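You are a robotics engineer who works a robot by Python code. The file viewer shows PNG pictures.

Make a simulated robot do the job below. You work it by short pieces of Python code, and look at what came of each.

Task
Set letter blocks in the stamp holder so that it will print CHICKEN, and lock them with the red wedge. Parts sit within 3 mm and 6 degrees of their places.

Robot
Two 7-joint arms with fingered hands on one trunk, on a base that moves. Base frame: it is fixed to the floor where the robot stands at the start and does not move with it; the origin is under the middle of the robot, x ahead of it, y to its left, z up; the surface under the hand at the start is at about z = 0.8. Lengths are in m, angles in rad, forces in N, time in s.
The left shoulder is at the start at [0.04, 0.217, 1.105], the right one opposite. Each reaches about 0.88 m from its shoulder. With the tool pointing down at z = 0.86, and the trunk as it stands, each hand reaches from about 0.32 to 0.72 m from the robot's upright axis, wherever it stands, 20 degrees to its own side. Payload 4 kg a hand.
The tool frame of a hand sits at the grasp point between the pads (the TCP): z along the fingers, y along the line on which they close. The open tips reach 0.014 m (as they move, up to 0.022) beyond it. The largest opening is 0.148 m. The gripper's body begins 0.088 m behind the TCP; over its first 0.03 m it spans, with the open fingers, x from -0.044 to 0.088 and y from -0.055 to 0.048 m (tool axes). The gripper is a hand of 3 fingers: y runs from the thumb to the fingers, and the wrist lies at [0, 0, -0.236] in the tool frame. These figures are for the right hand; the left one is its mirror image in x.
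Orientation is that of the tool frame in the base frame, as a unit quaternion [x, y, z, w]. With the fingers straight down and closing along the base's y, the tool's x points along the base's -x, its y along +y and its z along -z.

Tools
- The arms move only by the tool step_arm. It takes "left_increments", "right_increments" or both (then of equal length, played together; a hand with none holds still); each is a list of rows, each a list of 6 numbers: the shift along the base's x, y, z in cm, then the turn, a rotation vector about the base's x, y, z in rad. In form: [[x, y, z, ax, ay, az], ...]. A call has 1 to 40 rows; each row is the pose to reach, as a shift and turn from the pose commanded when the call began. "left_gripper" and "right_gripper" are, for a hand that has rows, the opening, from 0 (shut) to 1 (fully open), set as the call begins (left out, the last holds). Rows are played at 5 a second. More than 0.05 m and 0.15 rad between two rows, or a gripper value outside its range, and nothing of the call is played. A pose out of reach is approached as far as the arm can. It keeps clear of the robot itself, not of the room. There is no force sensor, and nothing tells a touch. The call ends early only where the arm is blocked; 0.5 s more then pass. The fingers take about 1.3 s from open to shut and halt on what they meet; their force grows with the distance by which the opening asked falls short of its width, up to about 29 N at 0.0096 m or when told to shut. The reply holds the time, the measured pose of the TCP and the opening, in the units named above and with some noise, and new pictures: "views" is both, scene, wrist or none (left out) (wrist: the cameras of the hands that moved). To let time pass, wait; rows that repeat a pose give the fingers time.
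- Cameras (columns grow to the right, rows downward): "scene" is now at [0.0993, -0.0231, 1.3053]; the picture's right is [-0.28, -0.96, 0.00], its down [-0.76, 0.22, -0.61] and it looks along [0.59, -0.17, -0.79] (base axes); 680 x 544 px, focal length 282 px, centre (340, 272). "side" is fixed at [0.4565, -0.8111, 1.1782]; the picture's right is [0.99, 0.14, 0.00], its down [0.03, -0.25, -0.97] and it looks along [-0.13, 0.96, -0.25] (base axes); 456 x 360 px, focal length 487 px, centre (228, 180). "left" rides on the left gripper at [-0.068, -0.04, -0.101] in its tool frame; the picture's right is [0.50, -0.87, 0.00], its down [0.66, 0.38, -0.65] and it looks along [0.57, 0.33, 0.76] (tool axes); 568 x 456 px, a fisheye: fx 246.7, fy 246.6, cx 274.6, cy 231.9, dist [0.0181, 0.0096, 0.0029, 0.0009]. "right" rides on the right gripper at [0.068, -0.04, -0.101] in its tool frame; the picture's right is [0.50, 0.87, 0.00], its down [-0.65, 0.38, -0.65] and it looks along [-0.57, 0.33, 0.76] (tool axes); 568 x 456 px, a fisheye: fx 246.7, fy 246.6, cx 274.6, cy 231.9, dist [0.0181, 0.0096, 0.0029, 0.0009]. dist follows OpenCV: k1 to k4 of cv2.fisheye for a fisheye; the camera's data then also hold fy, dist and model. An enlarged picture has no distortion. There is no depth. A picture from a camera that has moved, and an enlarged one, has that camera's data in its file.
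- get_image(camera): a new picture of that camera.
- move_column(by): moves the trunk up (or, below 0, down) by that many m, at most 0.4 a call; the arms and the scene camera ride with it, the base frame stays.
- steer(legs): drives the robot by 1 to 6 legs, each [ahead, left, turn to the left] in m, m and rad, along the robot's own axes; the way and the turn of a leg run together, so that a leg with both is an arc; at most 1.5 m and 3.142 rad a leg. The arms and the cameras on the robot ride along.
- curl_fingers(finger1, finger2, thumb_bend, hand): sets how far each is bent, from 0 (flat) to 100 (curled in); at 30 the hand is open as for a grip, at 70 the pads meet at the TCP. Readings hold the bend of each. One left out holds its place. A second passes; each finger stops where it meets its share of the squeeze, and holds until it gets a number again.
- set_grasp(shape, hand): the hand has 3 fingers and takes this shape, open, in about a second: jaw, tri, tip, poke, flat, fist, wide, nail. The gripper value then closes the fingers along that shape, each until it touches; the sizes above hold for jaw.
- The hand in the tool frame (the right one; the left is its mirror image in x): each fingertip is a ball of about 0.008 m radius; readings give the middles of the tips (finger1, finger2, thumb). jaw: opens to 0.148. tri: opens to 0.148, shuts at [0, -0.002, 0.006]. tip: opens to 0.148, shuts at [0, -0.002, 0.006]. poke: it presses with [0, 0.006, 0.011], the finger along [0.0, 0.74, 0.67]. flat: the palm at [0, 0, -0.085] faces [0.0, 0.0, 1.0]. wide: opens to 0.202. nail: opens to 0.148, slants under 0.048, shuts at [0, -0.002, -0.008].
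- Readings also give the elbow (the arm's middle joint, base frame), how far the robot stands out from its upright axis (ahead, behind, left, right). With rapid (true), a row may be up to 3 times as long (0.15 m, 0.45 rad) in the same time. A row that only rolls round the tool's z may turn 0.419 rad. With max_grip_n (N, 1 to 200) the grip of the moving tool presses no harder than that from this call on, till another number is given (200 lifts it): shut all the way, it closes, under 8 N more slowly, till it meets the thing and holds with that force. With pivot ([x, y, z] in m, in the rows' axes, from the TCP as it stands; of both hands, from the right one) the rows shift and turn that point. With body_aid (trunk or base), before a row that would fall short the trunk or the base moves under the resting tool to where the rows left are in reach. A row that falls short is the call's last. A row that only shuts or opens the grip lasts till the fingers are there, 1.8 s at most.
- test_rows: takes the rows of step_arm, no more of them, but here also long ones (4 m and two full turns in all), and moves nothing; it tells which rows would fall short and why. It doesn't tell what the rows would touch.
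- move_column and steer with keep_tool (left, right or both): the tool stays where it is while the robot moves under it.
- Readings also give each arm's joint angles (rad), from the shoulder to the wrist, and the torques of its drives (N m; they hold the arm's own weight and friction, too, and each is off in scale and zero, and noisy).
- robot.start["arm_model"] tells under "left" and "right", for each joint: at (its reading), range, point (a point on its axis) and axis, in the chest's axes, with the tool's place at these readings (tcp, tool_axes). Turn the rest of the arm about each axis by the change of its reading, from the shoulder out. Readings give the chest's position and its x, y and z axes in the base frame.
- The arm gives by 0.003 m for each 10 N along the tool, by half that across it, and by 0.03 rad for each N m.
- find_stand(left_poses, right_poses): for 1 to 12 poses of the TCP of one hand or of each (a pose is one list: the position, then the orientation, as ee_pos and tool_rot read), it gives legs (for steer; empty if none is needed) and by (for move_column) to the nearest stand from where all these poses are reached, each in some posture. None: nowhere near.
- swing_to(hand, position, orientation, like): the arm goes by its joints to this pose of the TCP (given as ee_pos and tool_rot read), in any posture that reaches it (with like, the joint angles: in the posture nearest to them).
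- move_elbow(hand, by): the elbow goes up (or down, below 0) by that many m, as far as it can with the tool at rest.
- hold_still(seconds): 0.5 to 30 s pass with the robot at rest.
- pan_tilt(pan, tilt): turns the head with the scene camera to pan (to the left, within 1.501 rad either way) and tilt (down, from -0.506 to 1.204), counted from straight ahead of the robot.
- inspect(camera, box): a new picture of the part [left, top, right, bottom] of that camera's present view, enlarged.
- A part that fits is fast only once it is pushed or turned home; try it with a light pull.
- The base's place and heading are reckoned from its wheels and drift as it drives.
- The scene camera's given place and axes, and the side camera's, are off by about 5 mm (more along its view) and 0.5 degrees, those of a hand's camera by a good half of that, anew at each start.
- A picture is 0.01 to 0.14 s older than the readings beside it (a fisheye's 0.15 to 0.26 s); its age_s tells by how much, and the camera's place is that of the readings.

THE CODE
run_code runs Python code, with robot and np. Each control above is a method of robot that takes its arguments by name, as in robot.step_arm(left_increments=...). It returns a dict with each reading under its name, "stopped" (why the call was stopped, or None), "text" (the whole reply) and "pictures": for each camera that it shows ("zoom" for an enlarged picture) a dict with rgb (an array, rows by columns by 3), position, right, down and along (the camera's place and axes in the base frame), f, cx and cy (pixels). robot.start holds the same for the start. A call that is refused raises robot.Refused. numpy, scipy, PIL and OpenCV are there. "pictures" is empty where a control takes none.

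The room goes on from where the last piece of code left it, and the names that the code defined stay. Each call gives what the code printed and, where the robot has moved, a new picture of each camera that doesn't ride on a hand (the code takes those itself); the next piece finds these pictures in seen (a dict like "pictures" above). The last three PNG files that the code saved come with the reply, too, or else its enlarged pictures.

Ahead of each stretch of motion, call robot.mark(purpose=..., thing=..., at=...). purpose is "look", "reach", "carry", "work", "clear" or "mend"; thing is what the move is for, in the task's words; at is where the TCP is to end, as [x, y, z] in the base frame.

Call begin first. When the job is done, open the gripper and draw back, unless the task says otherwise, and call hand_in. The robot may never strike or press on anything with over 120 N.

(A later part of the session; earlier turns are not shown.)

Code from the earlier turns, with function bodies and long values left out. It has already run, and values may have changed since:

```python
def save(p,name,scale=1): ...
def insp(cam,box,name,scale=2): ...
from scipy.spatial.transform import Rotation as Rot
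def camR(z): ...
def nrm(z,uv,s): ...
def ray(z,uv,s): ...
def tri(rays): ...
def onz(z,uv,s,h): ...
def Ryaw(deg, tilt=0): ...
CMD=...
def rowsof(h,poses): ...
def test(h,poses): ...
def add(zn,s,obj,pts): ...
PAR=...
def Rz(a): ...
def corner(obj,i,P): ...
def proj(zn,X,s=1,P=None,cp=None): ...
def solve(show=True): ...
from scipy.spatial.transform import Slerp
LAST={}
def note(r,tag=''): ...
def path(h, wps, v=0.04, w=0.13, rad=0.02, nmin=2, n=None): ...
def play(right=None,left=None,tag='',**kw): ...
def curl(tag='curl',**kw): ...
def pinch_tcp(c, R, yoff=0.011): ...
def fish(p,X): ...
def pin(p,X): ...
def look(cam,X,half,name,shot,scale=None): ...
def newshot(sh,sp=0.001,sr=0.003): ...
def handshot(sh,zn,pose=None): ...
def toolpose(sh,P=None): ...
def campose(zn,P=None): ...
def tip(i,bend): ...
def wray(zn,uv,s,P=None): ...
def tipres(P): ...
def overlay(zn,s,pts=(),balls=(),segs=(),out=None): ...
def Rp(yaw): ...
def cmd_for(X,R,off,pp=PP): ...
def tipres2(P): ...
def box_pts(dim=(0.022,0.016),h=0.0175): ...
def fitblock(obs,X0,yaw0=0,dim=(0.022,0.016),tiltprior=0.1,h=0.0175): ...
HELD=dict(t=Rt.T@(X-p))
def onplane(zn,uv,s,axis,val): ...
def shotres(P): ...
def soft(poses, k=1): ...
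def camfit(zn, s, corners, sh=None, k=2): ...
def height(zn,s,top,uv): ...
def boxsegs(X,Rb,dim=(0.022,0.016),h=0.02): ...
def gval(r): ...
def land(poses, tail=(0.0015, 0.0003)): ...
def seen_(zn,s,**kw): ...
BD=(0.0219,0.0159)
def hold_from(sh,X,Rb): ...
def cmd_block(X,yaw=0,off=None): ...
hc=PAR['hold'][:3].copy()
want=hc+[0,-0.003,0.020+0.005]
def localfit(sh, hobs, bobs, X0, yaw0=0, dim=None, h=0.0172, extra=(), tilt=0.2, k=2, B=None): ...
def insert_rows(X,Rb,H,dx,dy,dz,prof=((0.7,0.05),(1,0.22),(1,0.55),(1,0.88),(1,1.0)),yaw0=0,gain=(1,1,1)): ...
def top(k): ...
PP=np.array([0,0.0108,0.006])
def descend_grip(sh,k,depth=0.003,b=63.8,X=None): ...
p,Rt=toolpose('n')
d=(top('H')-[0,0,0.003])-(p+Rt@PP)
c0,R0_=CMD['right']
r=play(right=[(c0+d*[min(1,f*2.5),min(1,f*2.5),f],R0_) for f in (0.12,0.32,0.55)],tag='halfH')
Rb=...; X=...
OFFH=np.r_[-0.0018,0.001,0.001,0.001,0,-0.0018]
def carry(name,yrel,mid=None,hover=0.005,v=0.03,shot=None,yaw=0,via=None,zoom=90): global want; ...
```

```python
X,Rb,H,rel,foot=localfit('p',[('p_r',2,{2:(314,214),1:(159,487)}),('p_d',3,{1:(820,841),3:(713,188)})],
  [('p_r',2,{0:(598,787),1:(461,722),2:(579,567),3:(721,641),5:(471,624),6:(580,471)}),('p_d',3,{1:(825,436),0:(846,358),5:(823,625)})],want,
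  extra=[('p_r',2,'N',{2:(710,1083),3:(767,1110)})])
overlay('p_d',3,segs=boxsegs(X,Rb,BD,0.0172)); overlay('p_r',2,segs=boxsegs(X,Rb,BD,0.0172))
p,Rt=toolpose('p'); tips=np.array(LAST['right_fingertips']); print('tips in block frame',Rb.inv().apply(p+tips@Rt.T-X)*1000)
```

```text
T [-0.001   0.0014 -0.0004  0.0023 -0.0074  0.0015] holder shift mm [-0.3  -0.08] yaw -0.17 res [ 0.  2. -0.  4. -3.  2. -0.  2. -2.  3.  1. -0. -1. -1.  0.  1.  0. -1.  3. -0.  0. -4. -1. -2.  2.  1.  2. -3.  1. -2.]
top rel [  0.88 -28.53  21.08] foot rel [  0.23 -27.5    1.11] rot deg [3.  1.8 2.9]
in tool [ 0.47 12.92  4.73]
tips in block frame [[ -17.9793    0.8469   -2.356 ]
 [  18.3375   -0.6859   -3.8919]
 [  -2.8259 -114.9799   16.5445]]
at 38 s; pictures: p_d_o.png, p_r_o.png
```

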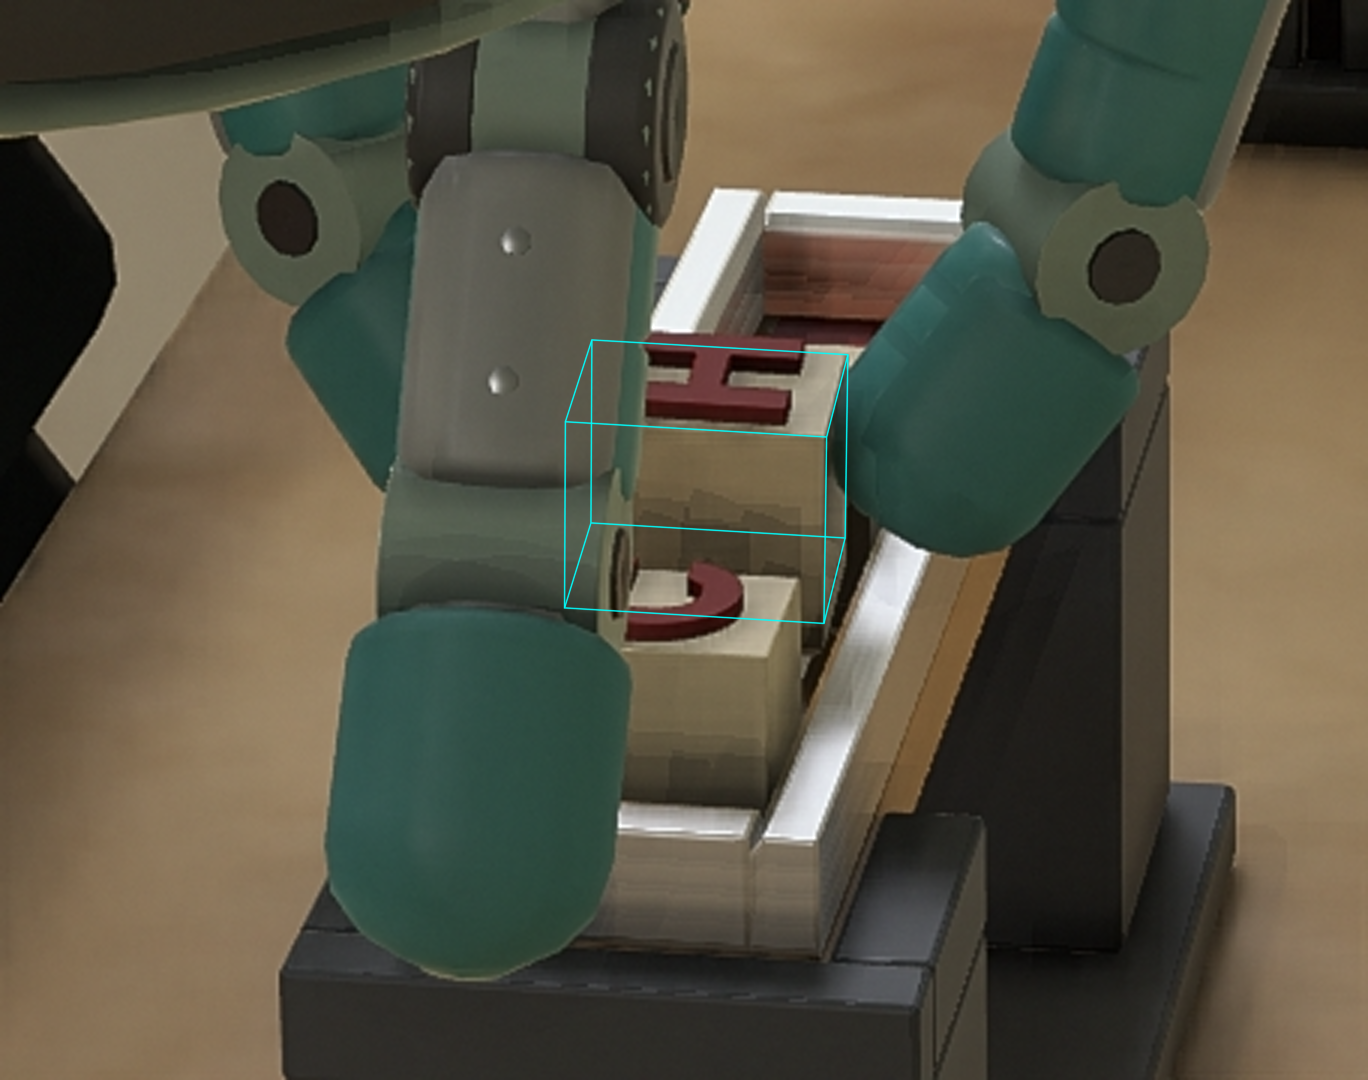

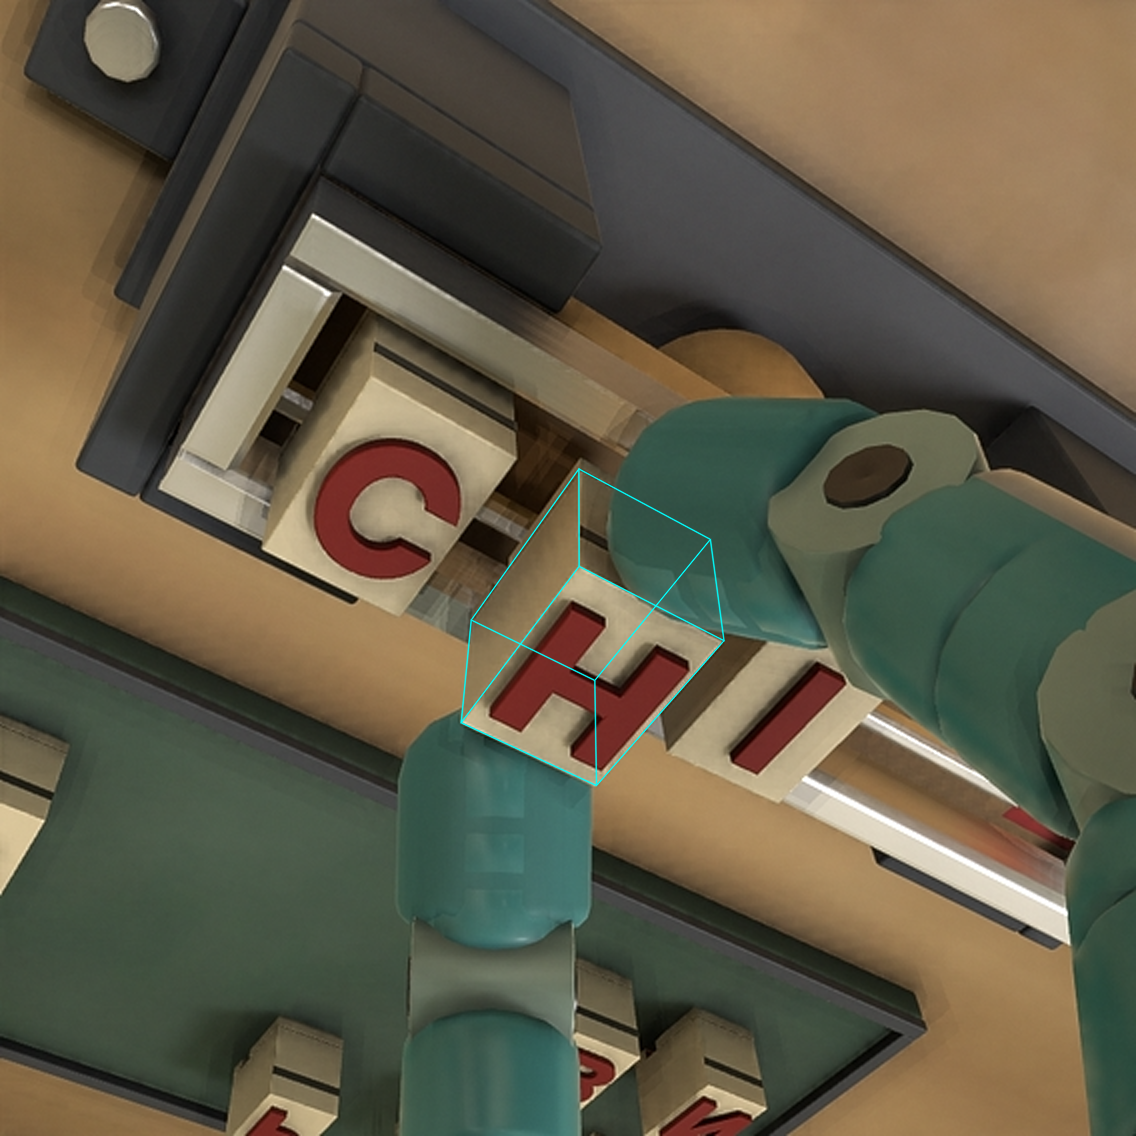

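```python
play(right=insert_rows(X,Rb,H,-foot[0],-0.003,0.0132-rel[2],prof=((0.7,-0.05),(1,0.1),(1,0.45),(1,0.85),(1,1.0)),gain=(0.7,0.8,0.9)),tag='inH')
look('right',want-[0,0,0.018],90,'q_r','q'); look('side',want-[0,0,0.02],30,'q_d','q');
```

```text
inH t 38.9 stop None pos [ 0.3287 -0.1483  0.8903] err mm [-1.8 -0.1 -0.2] rot err deg [-0.06  0.21  0.1 ]
   bend [62.0, 61.0, 19.0] tips [[0.0185, 0.0136, 0.0067], [-0.0178, 0.0128, 0.009], [0.0011, -0.1029, -0.0046]] w 0.1024 chest [0.0048, 0.0008, 1.1053]
q_r campos [ 0.2597 -0.1812  0.9933] f 694.1 age 0.251
q_d campos [ 0.4565 -0.8111  1.1782] f 2921.8 age 0.058
at 39 s; pictures: scene, side, q_r.png, q_d.png
```

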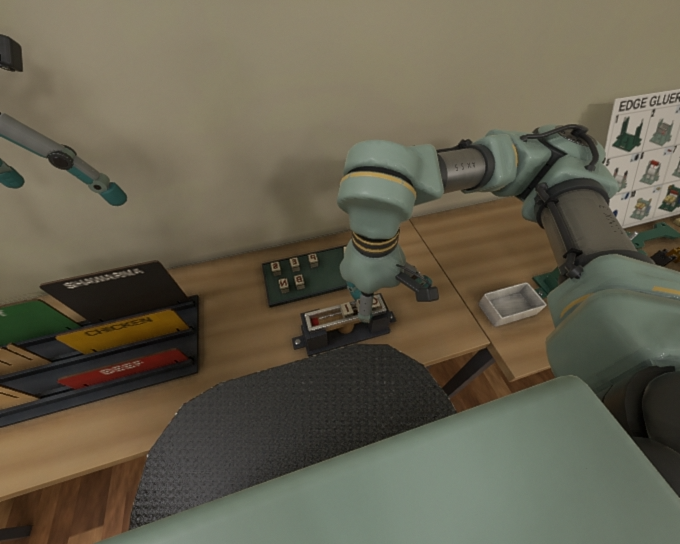

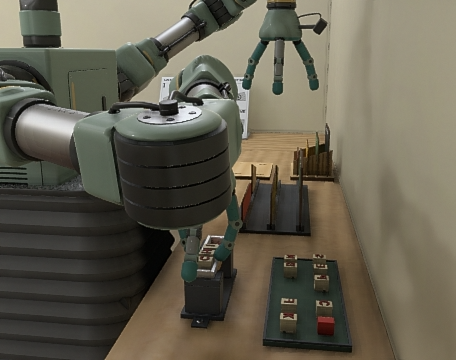

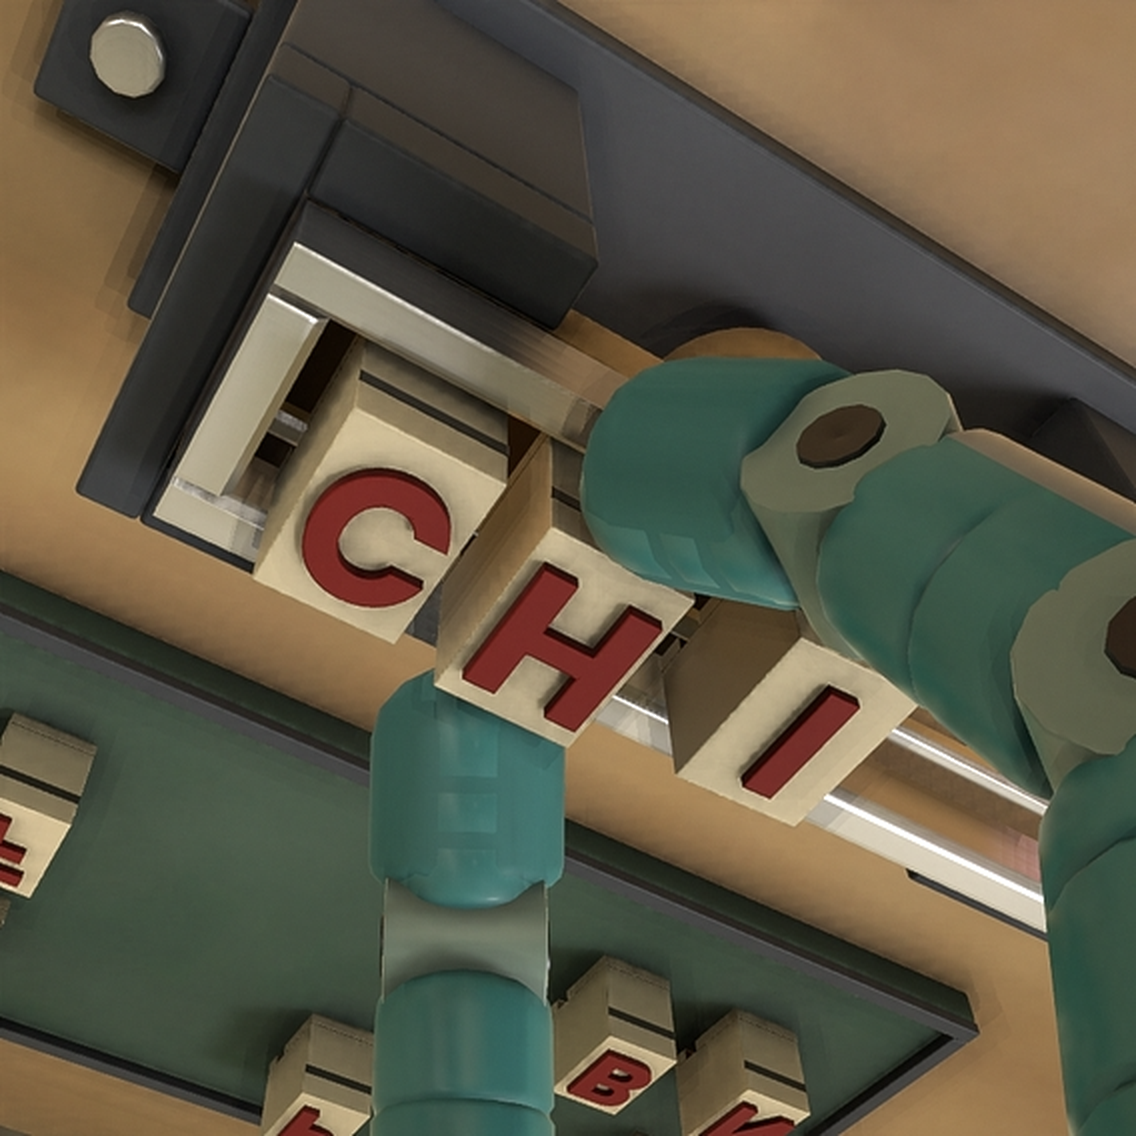

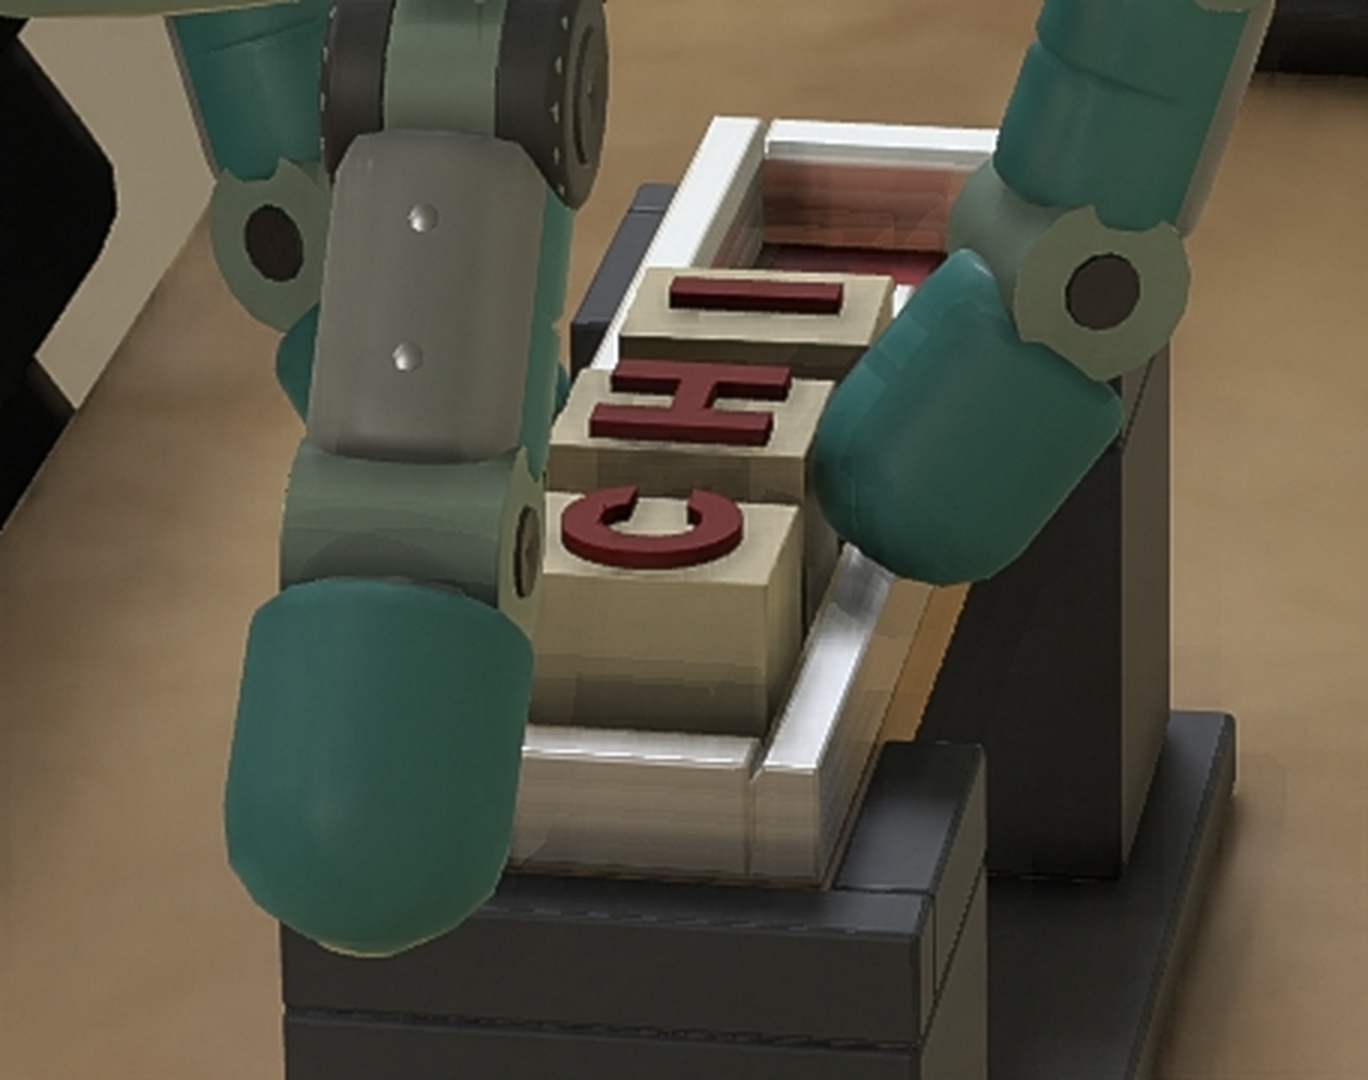

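```python
robot.mark(purpose='clear',thing='letter block H',at=list(map(float,CMD['right'][0]+[0,0,0.03])))
curl(finger1=61.2,finger2=61.2,thumb_bend=12)
OFFT=np.r_[-0.0018,0.0009,0.0003,0.002,0.001,0.0005]
def reach(k,name,yaw=0,shot=None,via=None,dx=0,hover=0.015,v=0.03,X=None):
    X=top(k) if X is None else X
    Rg=Rp(yaw+np.degrees(PAR[k][2])); g=cmd_for(X+[dx,0,-0.003],Rg,OFFT,PP); c0,R0_=CMD['right']
    wps=via(c0,R0_,g,Rg) if via else [(c0+[0,0,0.03],R0_),([0.41,0.6*c0[1]+0.4*g[1],0.908],Slerp([0,1],Rot.concatenate([R0_,Rg]))(0.6)),(g+[-0.004,0,hover+0.022],Rg),(g+[0,0,hover],Rg)]
    pr=land(path('right',wps,v=v,rad=0.02))
    t=robot.test_rows(right_increments=rowsof('right',pr+[(g,Rg)]))['text']; print(len(pr),t)
    if 'every row' not in t: return False
    robot.mark(purpose='reach',thing=name,at=list(map(float,g)))
    play(right=pr,tag='over'+k)
    look('right',X,100,shot+'_r',shot); look('side',X+[0,0,0.008],30,shot+'_d',shot); look('scene',hc,45,shot+'_s','c'+shot)
if abs(LAST['right_fingertips'][0][0])>0.0198 and abs(LAST['right_fingertips'][1][0])>0.0198:
    reach('C2','second letter block C',shot='r')
```

```text
curl t 40.0 stop None pos [ 0.3283 -0.1486  0.8901] err mm [-2.2 -0.4 -0.4] rot err deg [-0.06  0.21  0.22]
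   bend [61.0, 61.0, 19.0] tips [[0.0202, 0.0127, 0.0065], [-0.0217, 0.0123, 0.0059], [0.0003, -0.107, -0.0094]] w 0.1077 chest [0.0046, 0.0007, 1.1053]
13 every row is in reach
right fingertips at the last pose, as now bent (base frame): [[0.485, -0.164, 0.825], [0.527, -0.165, 0.826], [0.505, -0.283, 0.847]]
overC2 t 43.0 stop None pos [ 0.5048 -0.1777  0.8473] err mm [-1.7  0.4  0.4] rot err deg [ 0.25  0.11 -0.26]
   bend [61.0, 61.0, 17.0] tips [[0.0207, 0.0128, 0.0065], [-0.0217, 0.0123, 0.0059], [0.0007, -0.1058, -0.0073]] w 0.1071 chest [0.0052, 0.0007, 1.1053]
r_r campos [ 0.4357 -0.2108  0.9491] f 607.0 age 0.237
r_d campos [ 0.4565 -0.8111  1.1782] f 2921.8 age 0.043
r_s campos [ 0.1001 -0.0216  1.305 ] f 1707.0 age 0.024
at 43 s; pictures: scene, side, r_r.png, r_d.png, r_s.png
```

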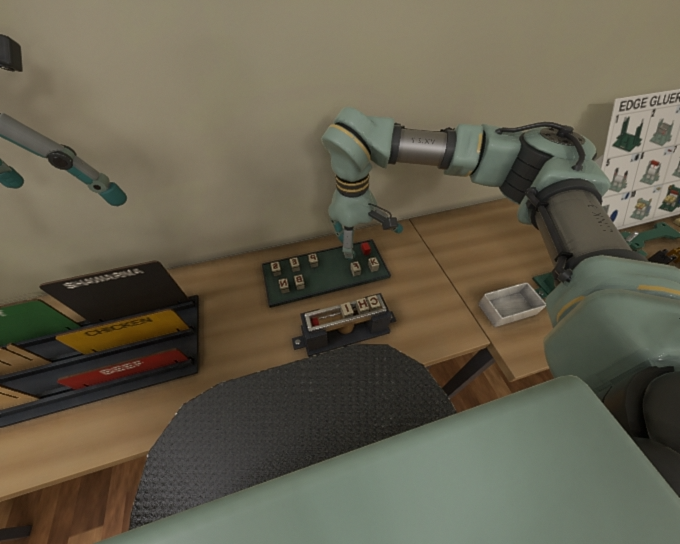

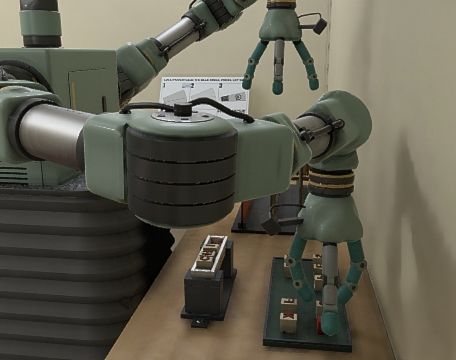

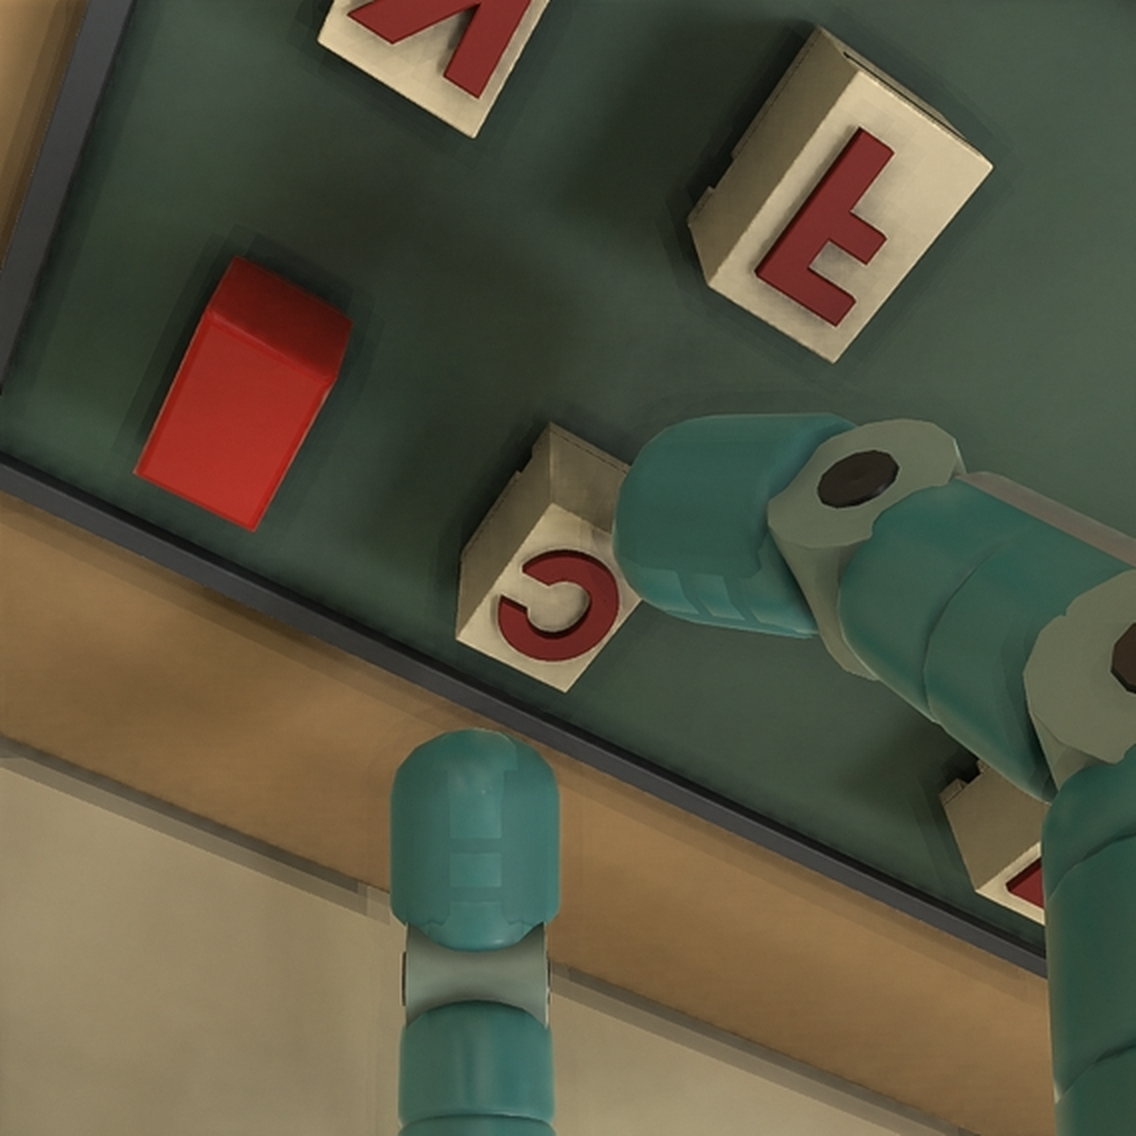

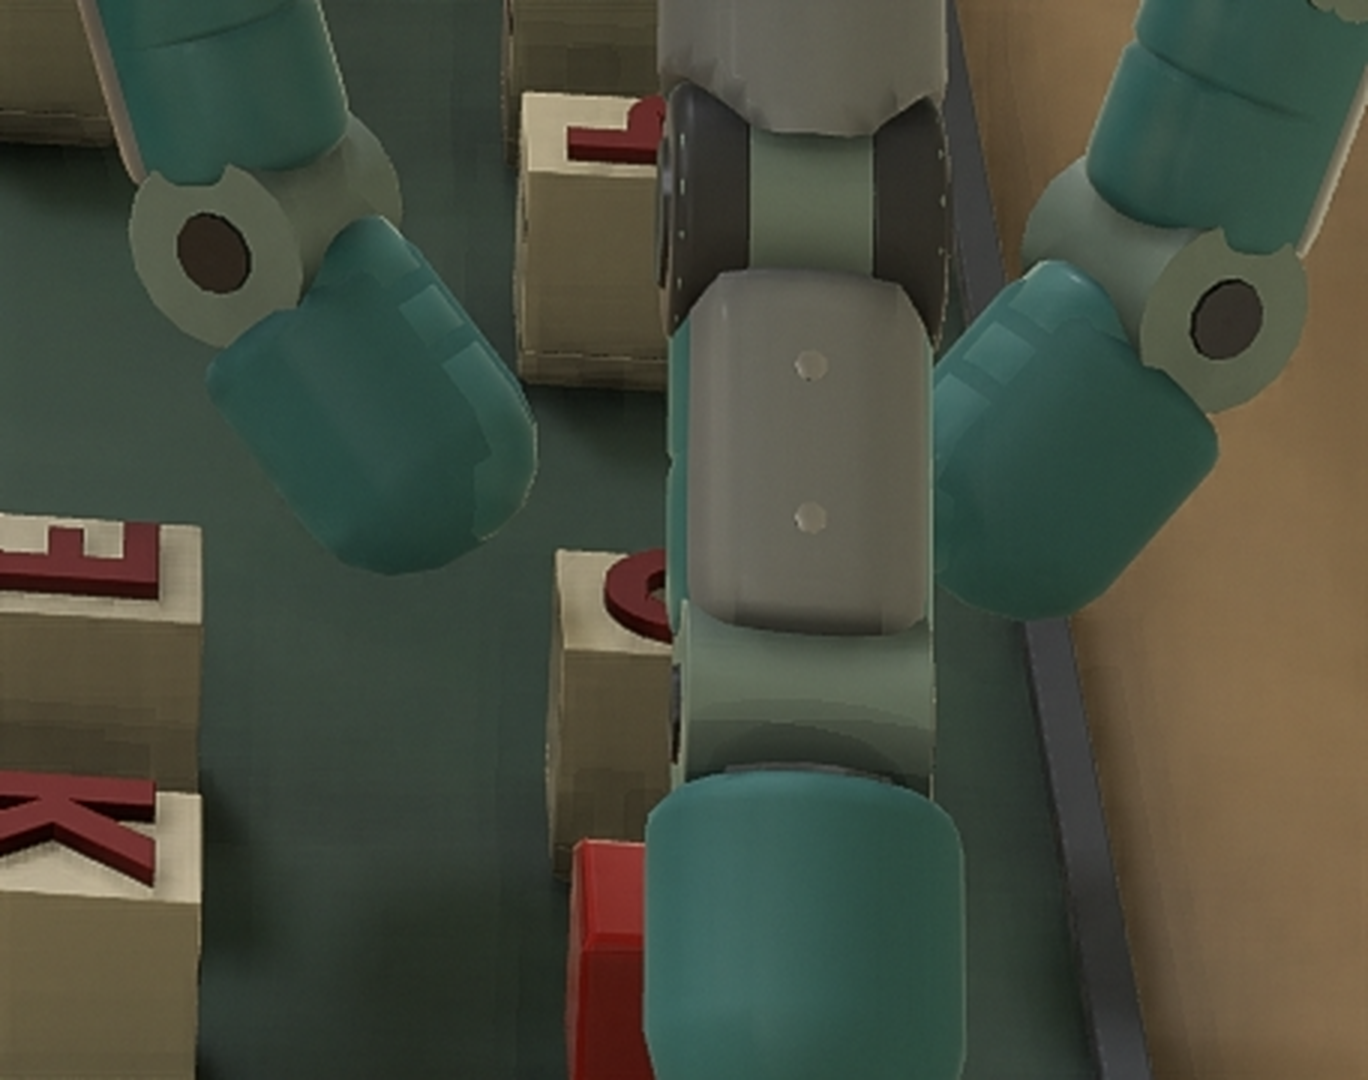

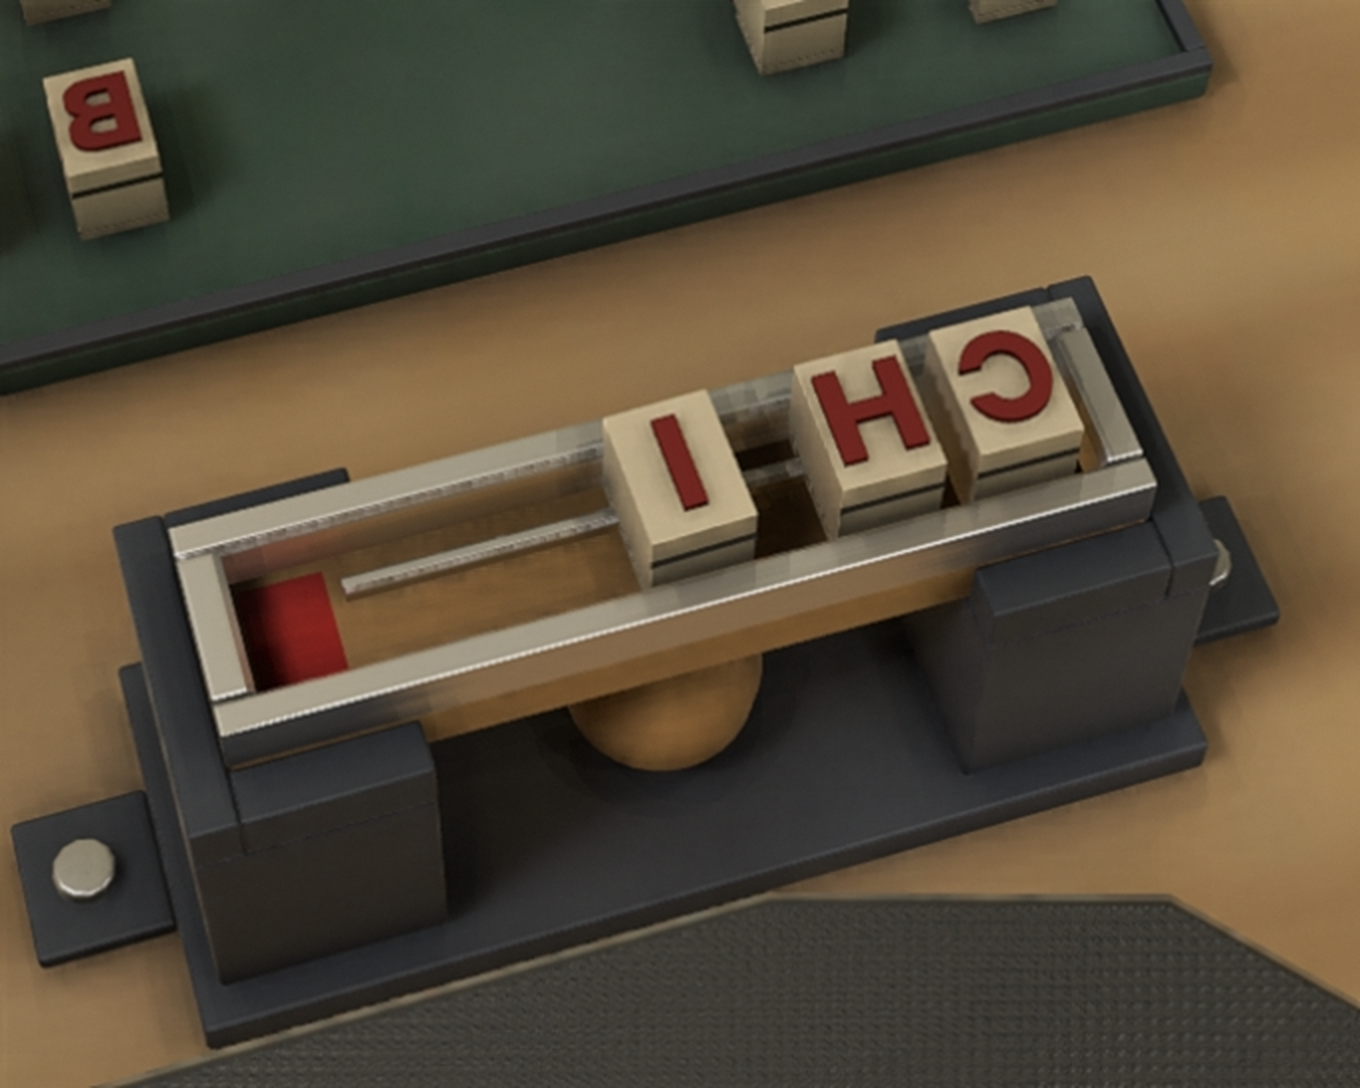

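```python
for k in ['T_o','T_p']: PAR.pop(k,None)
seen_('r_r',2,F=[(835,363),(709,284),(861,71),(993,165)],K=[(474,138),(318,39)],C2=[(565,692),(455,637),(553,503)],P=[None,(975,890)])
solve(['top','C2','K','T_r','m_right','hold'])
descend_grip('r','C2',depth=0.003,b=64.3,X=top('C2')+[0.0005,0,0])
look('right',top('C2'),90,'s_r','s'); look('side',top('C2'),30,'s_d','s');
```

```text
rms px 1.31 worst [('i_r', 'B', 2, array([ 5., -9.])), ('a_r', 'E', 2, array([6., 2.])), ('r1', 'I', 2, array([4., 5.])), ('r1', 'H', 2, array([-1.,  6.]))]
top [0.8286] +- [0.0006]
hold [ 0.3295 -0.1032  0.8715 -0.0012] +- [0.0004 0.0005 0.0006 0.0018]
C2 [ 0.5045 -0.1668 -0.0034] +- [0.0004 0.0003 0.0051]
K [ 0.4544 -0.2087 -0.0058] +- [0.0004 0.0004 0.0058]
m_right [-0.0009 -0.0025  0.0021 -0.0002  0.0006  0.0004] +- [0.0002 0.0003 0.0007 0.0013 0.0013 0.0016]
T_r [-0.0014  0.0012  0.0002  0.0021  0.0027 -0.0036] +- [0.0003 0.0003 0.0003 0.0015 0.0013 0.0011]
move [ -0.0087  -0.4153 -15.0169]
atC2 t 44.1 stop None pos [ 0.5048 -0.178   0.8317] err mm [-1.6  0.5 -0.2] rot err deg [ 0.25  0.22 -0.26]
   bend [61.0, 61.0, 16.0] tips [[0.0207, 0.0128, 0.0065], [-0.0217, 0.0123, 0.0059], [0.0007, -0.1058, -0.0073]] w 0.107 chest [0.0051, 0.0007, 1.1053]
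curl t 45.5 stop None pos [ 0.5048 -0.178   0.8317] err mm [-1.6  0.5 -0.2] rot err deg [ 0.25  0.11 -0.26]
   bend [64.0, 64.0, 16.0] tips [[0.0164, 0.0082, 0.0064], [-0.0172, 0.0102, 0.0061], [0.0007, -0.1058, -0.0073]] w 0.1021 chest [0.0051, 0.0007, 1.1053]
s_r campos [ 0.4357 -0.2114  0.9355] f 698.8 age 0.238
s_d campos [ 0.4565 -0.8111  1.1782] f 2921.8 age 0.078
at 45 s; pictures: scene, side, s_r.png, s_d.png
```

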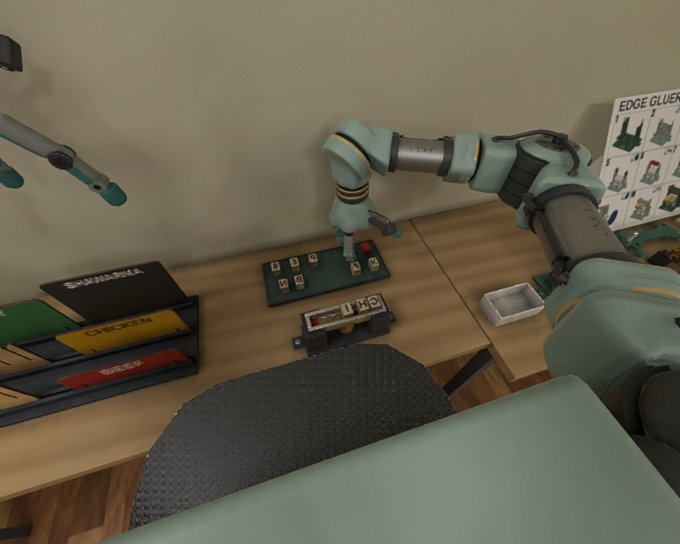

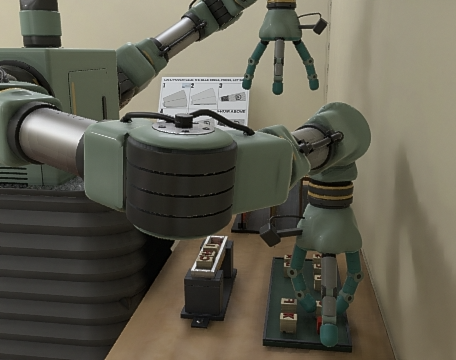

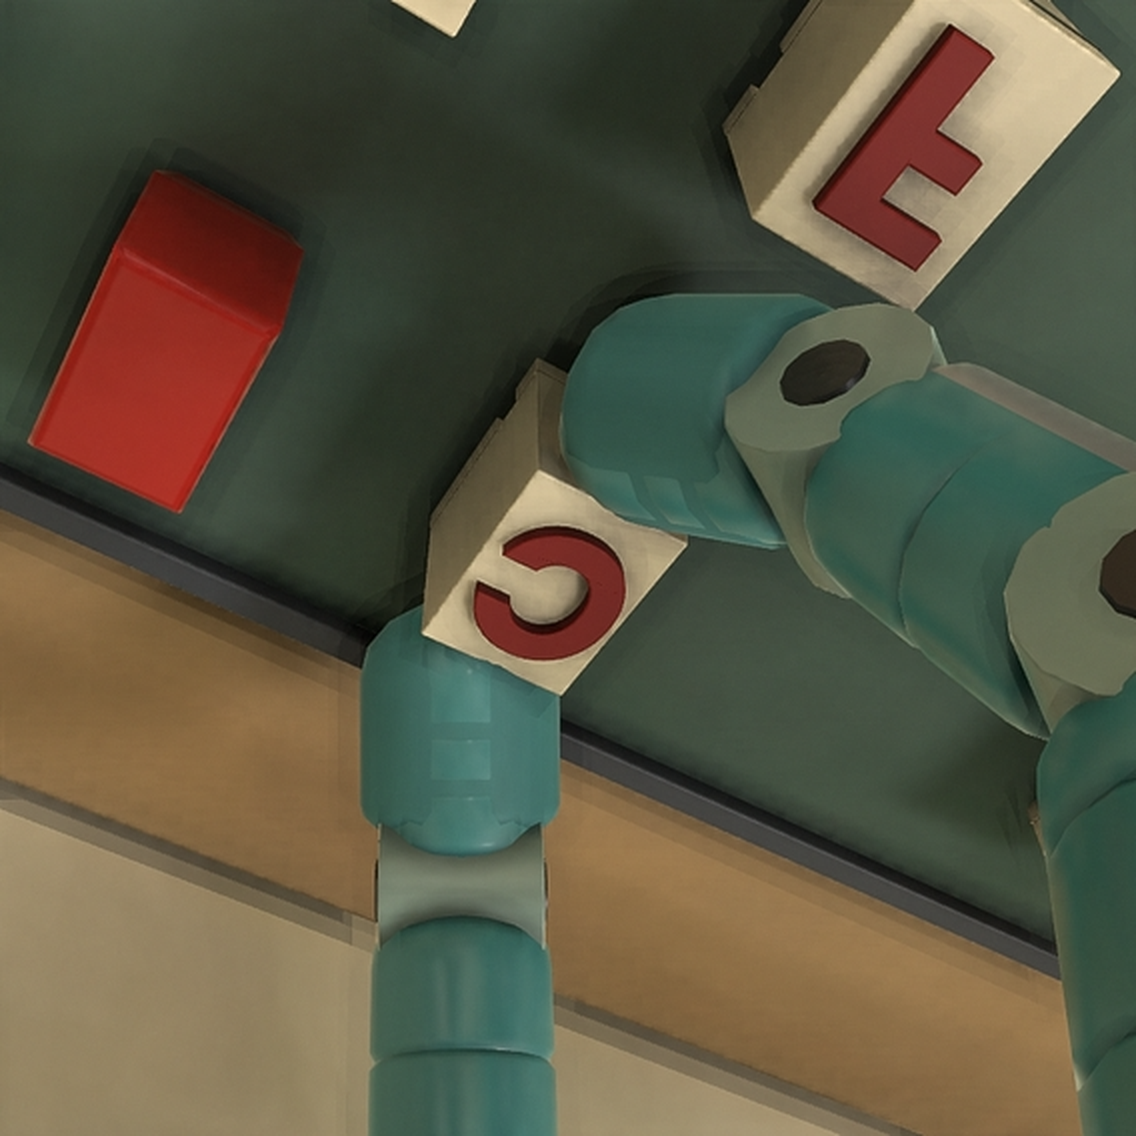

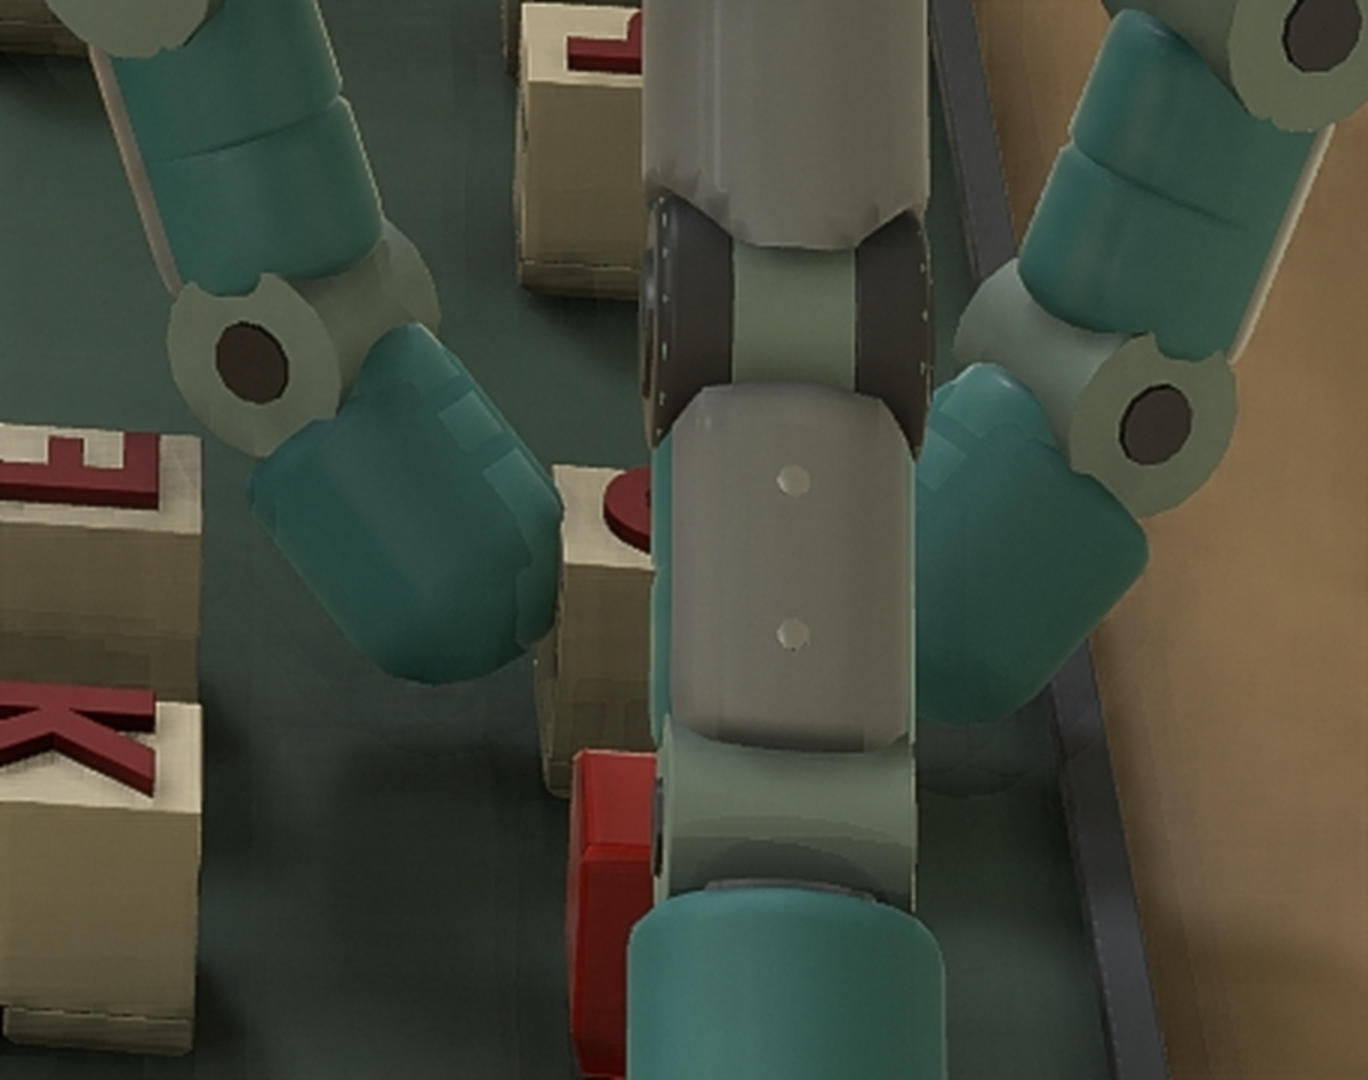

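```python
camfit('s_r',2,{('F',0):(914,311),('F',1):(753,216),('F',3):(1121,73),('K',0):(453,37)},k=1)
X,Rb=fitblock([('s_r',2,{0:(561,695),1:(421,633),2:(539,471),3:(688,544),5:(429,527),6:(537,371)}),('s_d',3,{3:(553,465),2:(562,563)})],top('C2'),dim=BD,h=0.0172)
hold_from('s',X,Rb); print(HELD['t']*1000)
def viaturn(sign):
    def via(c0,R0_,g,Rh):
        def Ri(f):
            # half turn about z, with the small rest blended in
            rest=(Rh*(Rot.from_rotvec([0,0,sign*np.pi])*R0_).inv()).as_rotvec()
            return Rot.from_rotvec(rest*f)*Rot.from_rotvec([0,0,sign*np.pi*f])*R0_
        a=c0+[0,0,0.035]; b=g+[0.002,0,0.02]
        def P(f,z): q=a+(b-a)*f; q[2]=z; return q
        return [(a,R0_),(P(0.3,0.905),Ri(0.27)),(P(0.55,0.922),Ri(0.52)),(P(0.8,0.925),Ri(0.78)),(b,Rh),(g,Rh)]
    return via
carry('second letter block C',0.0185,shot='t',yaw=np.pi,via=viaturn(1),hover=0.006,zoom=100)
```

```text
shot s [-0.0022  0.0009 -0.0001  0.0033  0.0035 -0.0047] res [-2.  2. -1. -0.  1. -1.  2.  0.]
block top [ 0.5042 -0.1684  0.8289] rot deg [-0.6  0.6  0.5] sd mm/deg [0.09 0.12 0.14] [0.5 0.4 0.4] res [-0.  0. -1.  1. -0. -0.  1.  1.  0. -0. -0. -1. -0.  1.  0.  0.]
[0.0848 9.2957 2.4324]
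31 every row is in reach
right fingertips at the last pose, as now bent (base frame): [[0.347, -0.084, 0.879], [0.313, -0.084, 0.879], [0.332, 0.031, 0.897]]
hover t 51.9 stop None pos [ 0.329  -0.0761  0.9001] err mm [-2.4  0.3  1. ] rot err deg [-0.07  0.05  0.01]
   bend [64.0, 64.0, 16.0] tips [[0.0174, 0.009, 0.0045], [-0.0172, 0.0102, 0.0061], [0.0007, -0.1058, -0.0073]] w 0.102 chest [0.0047, 0.0011, 1.1053]
t_r campos [ 0.4002 -0.0401  1.001 ] f 610.0 age 0.241
t_d campos [ 0.4565 -0.8111  1.1782] f 2921.8 age 0.081
t_s campos [ 0.0995 -0.0212  1.3051] f 2560.5 age 0.028
at 52 s; pictures: scene, side, t_r.png, t_d.png, t_s.png
```

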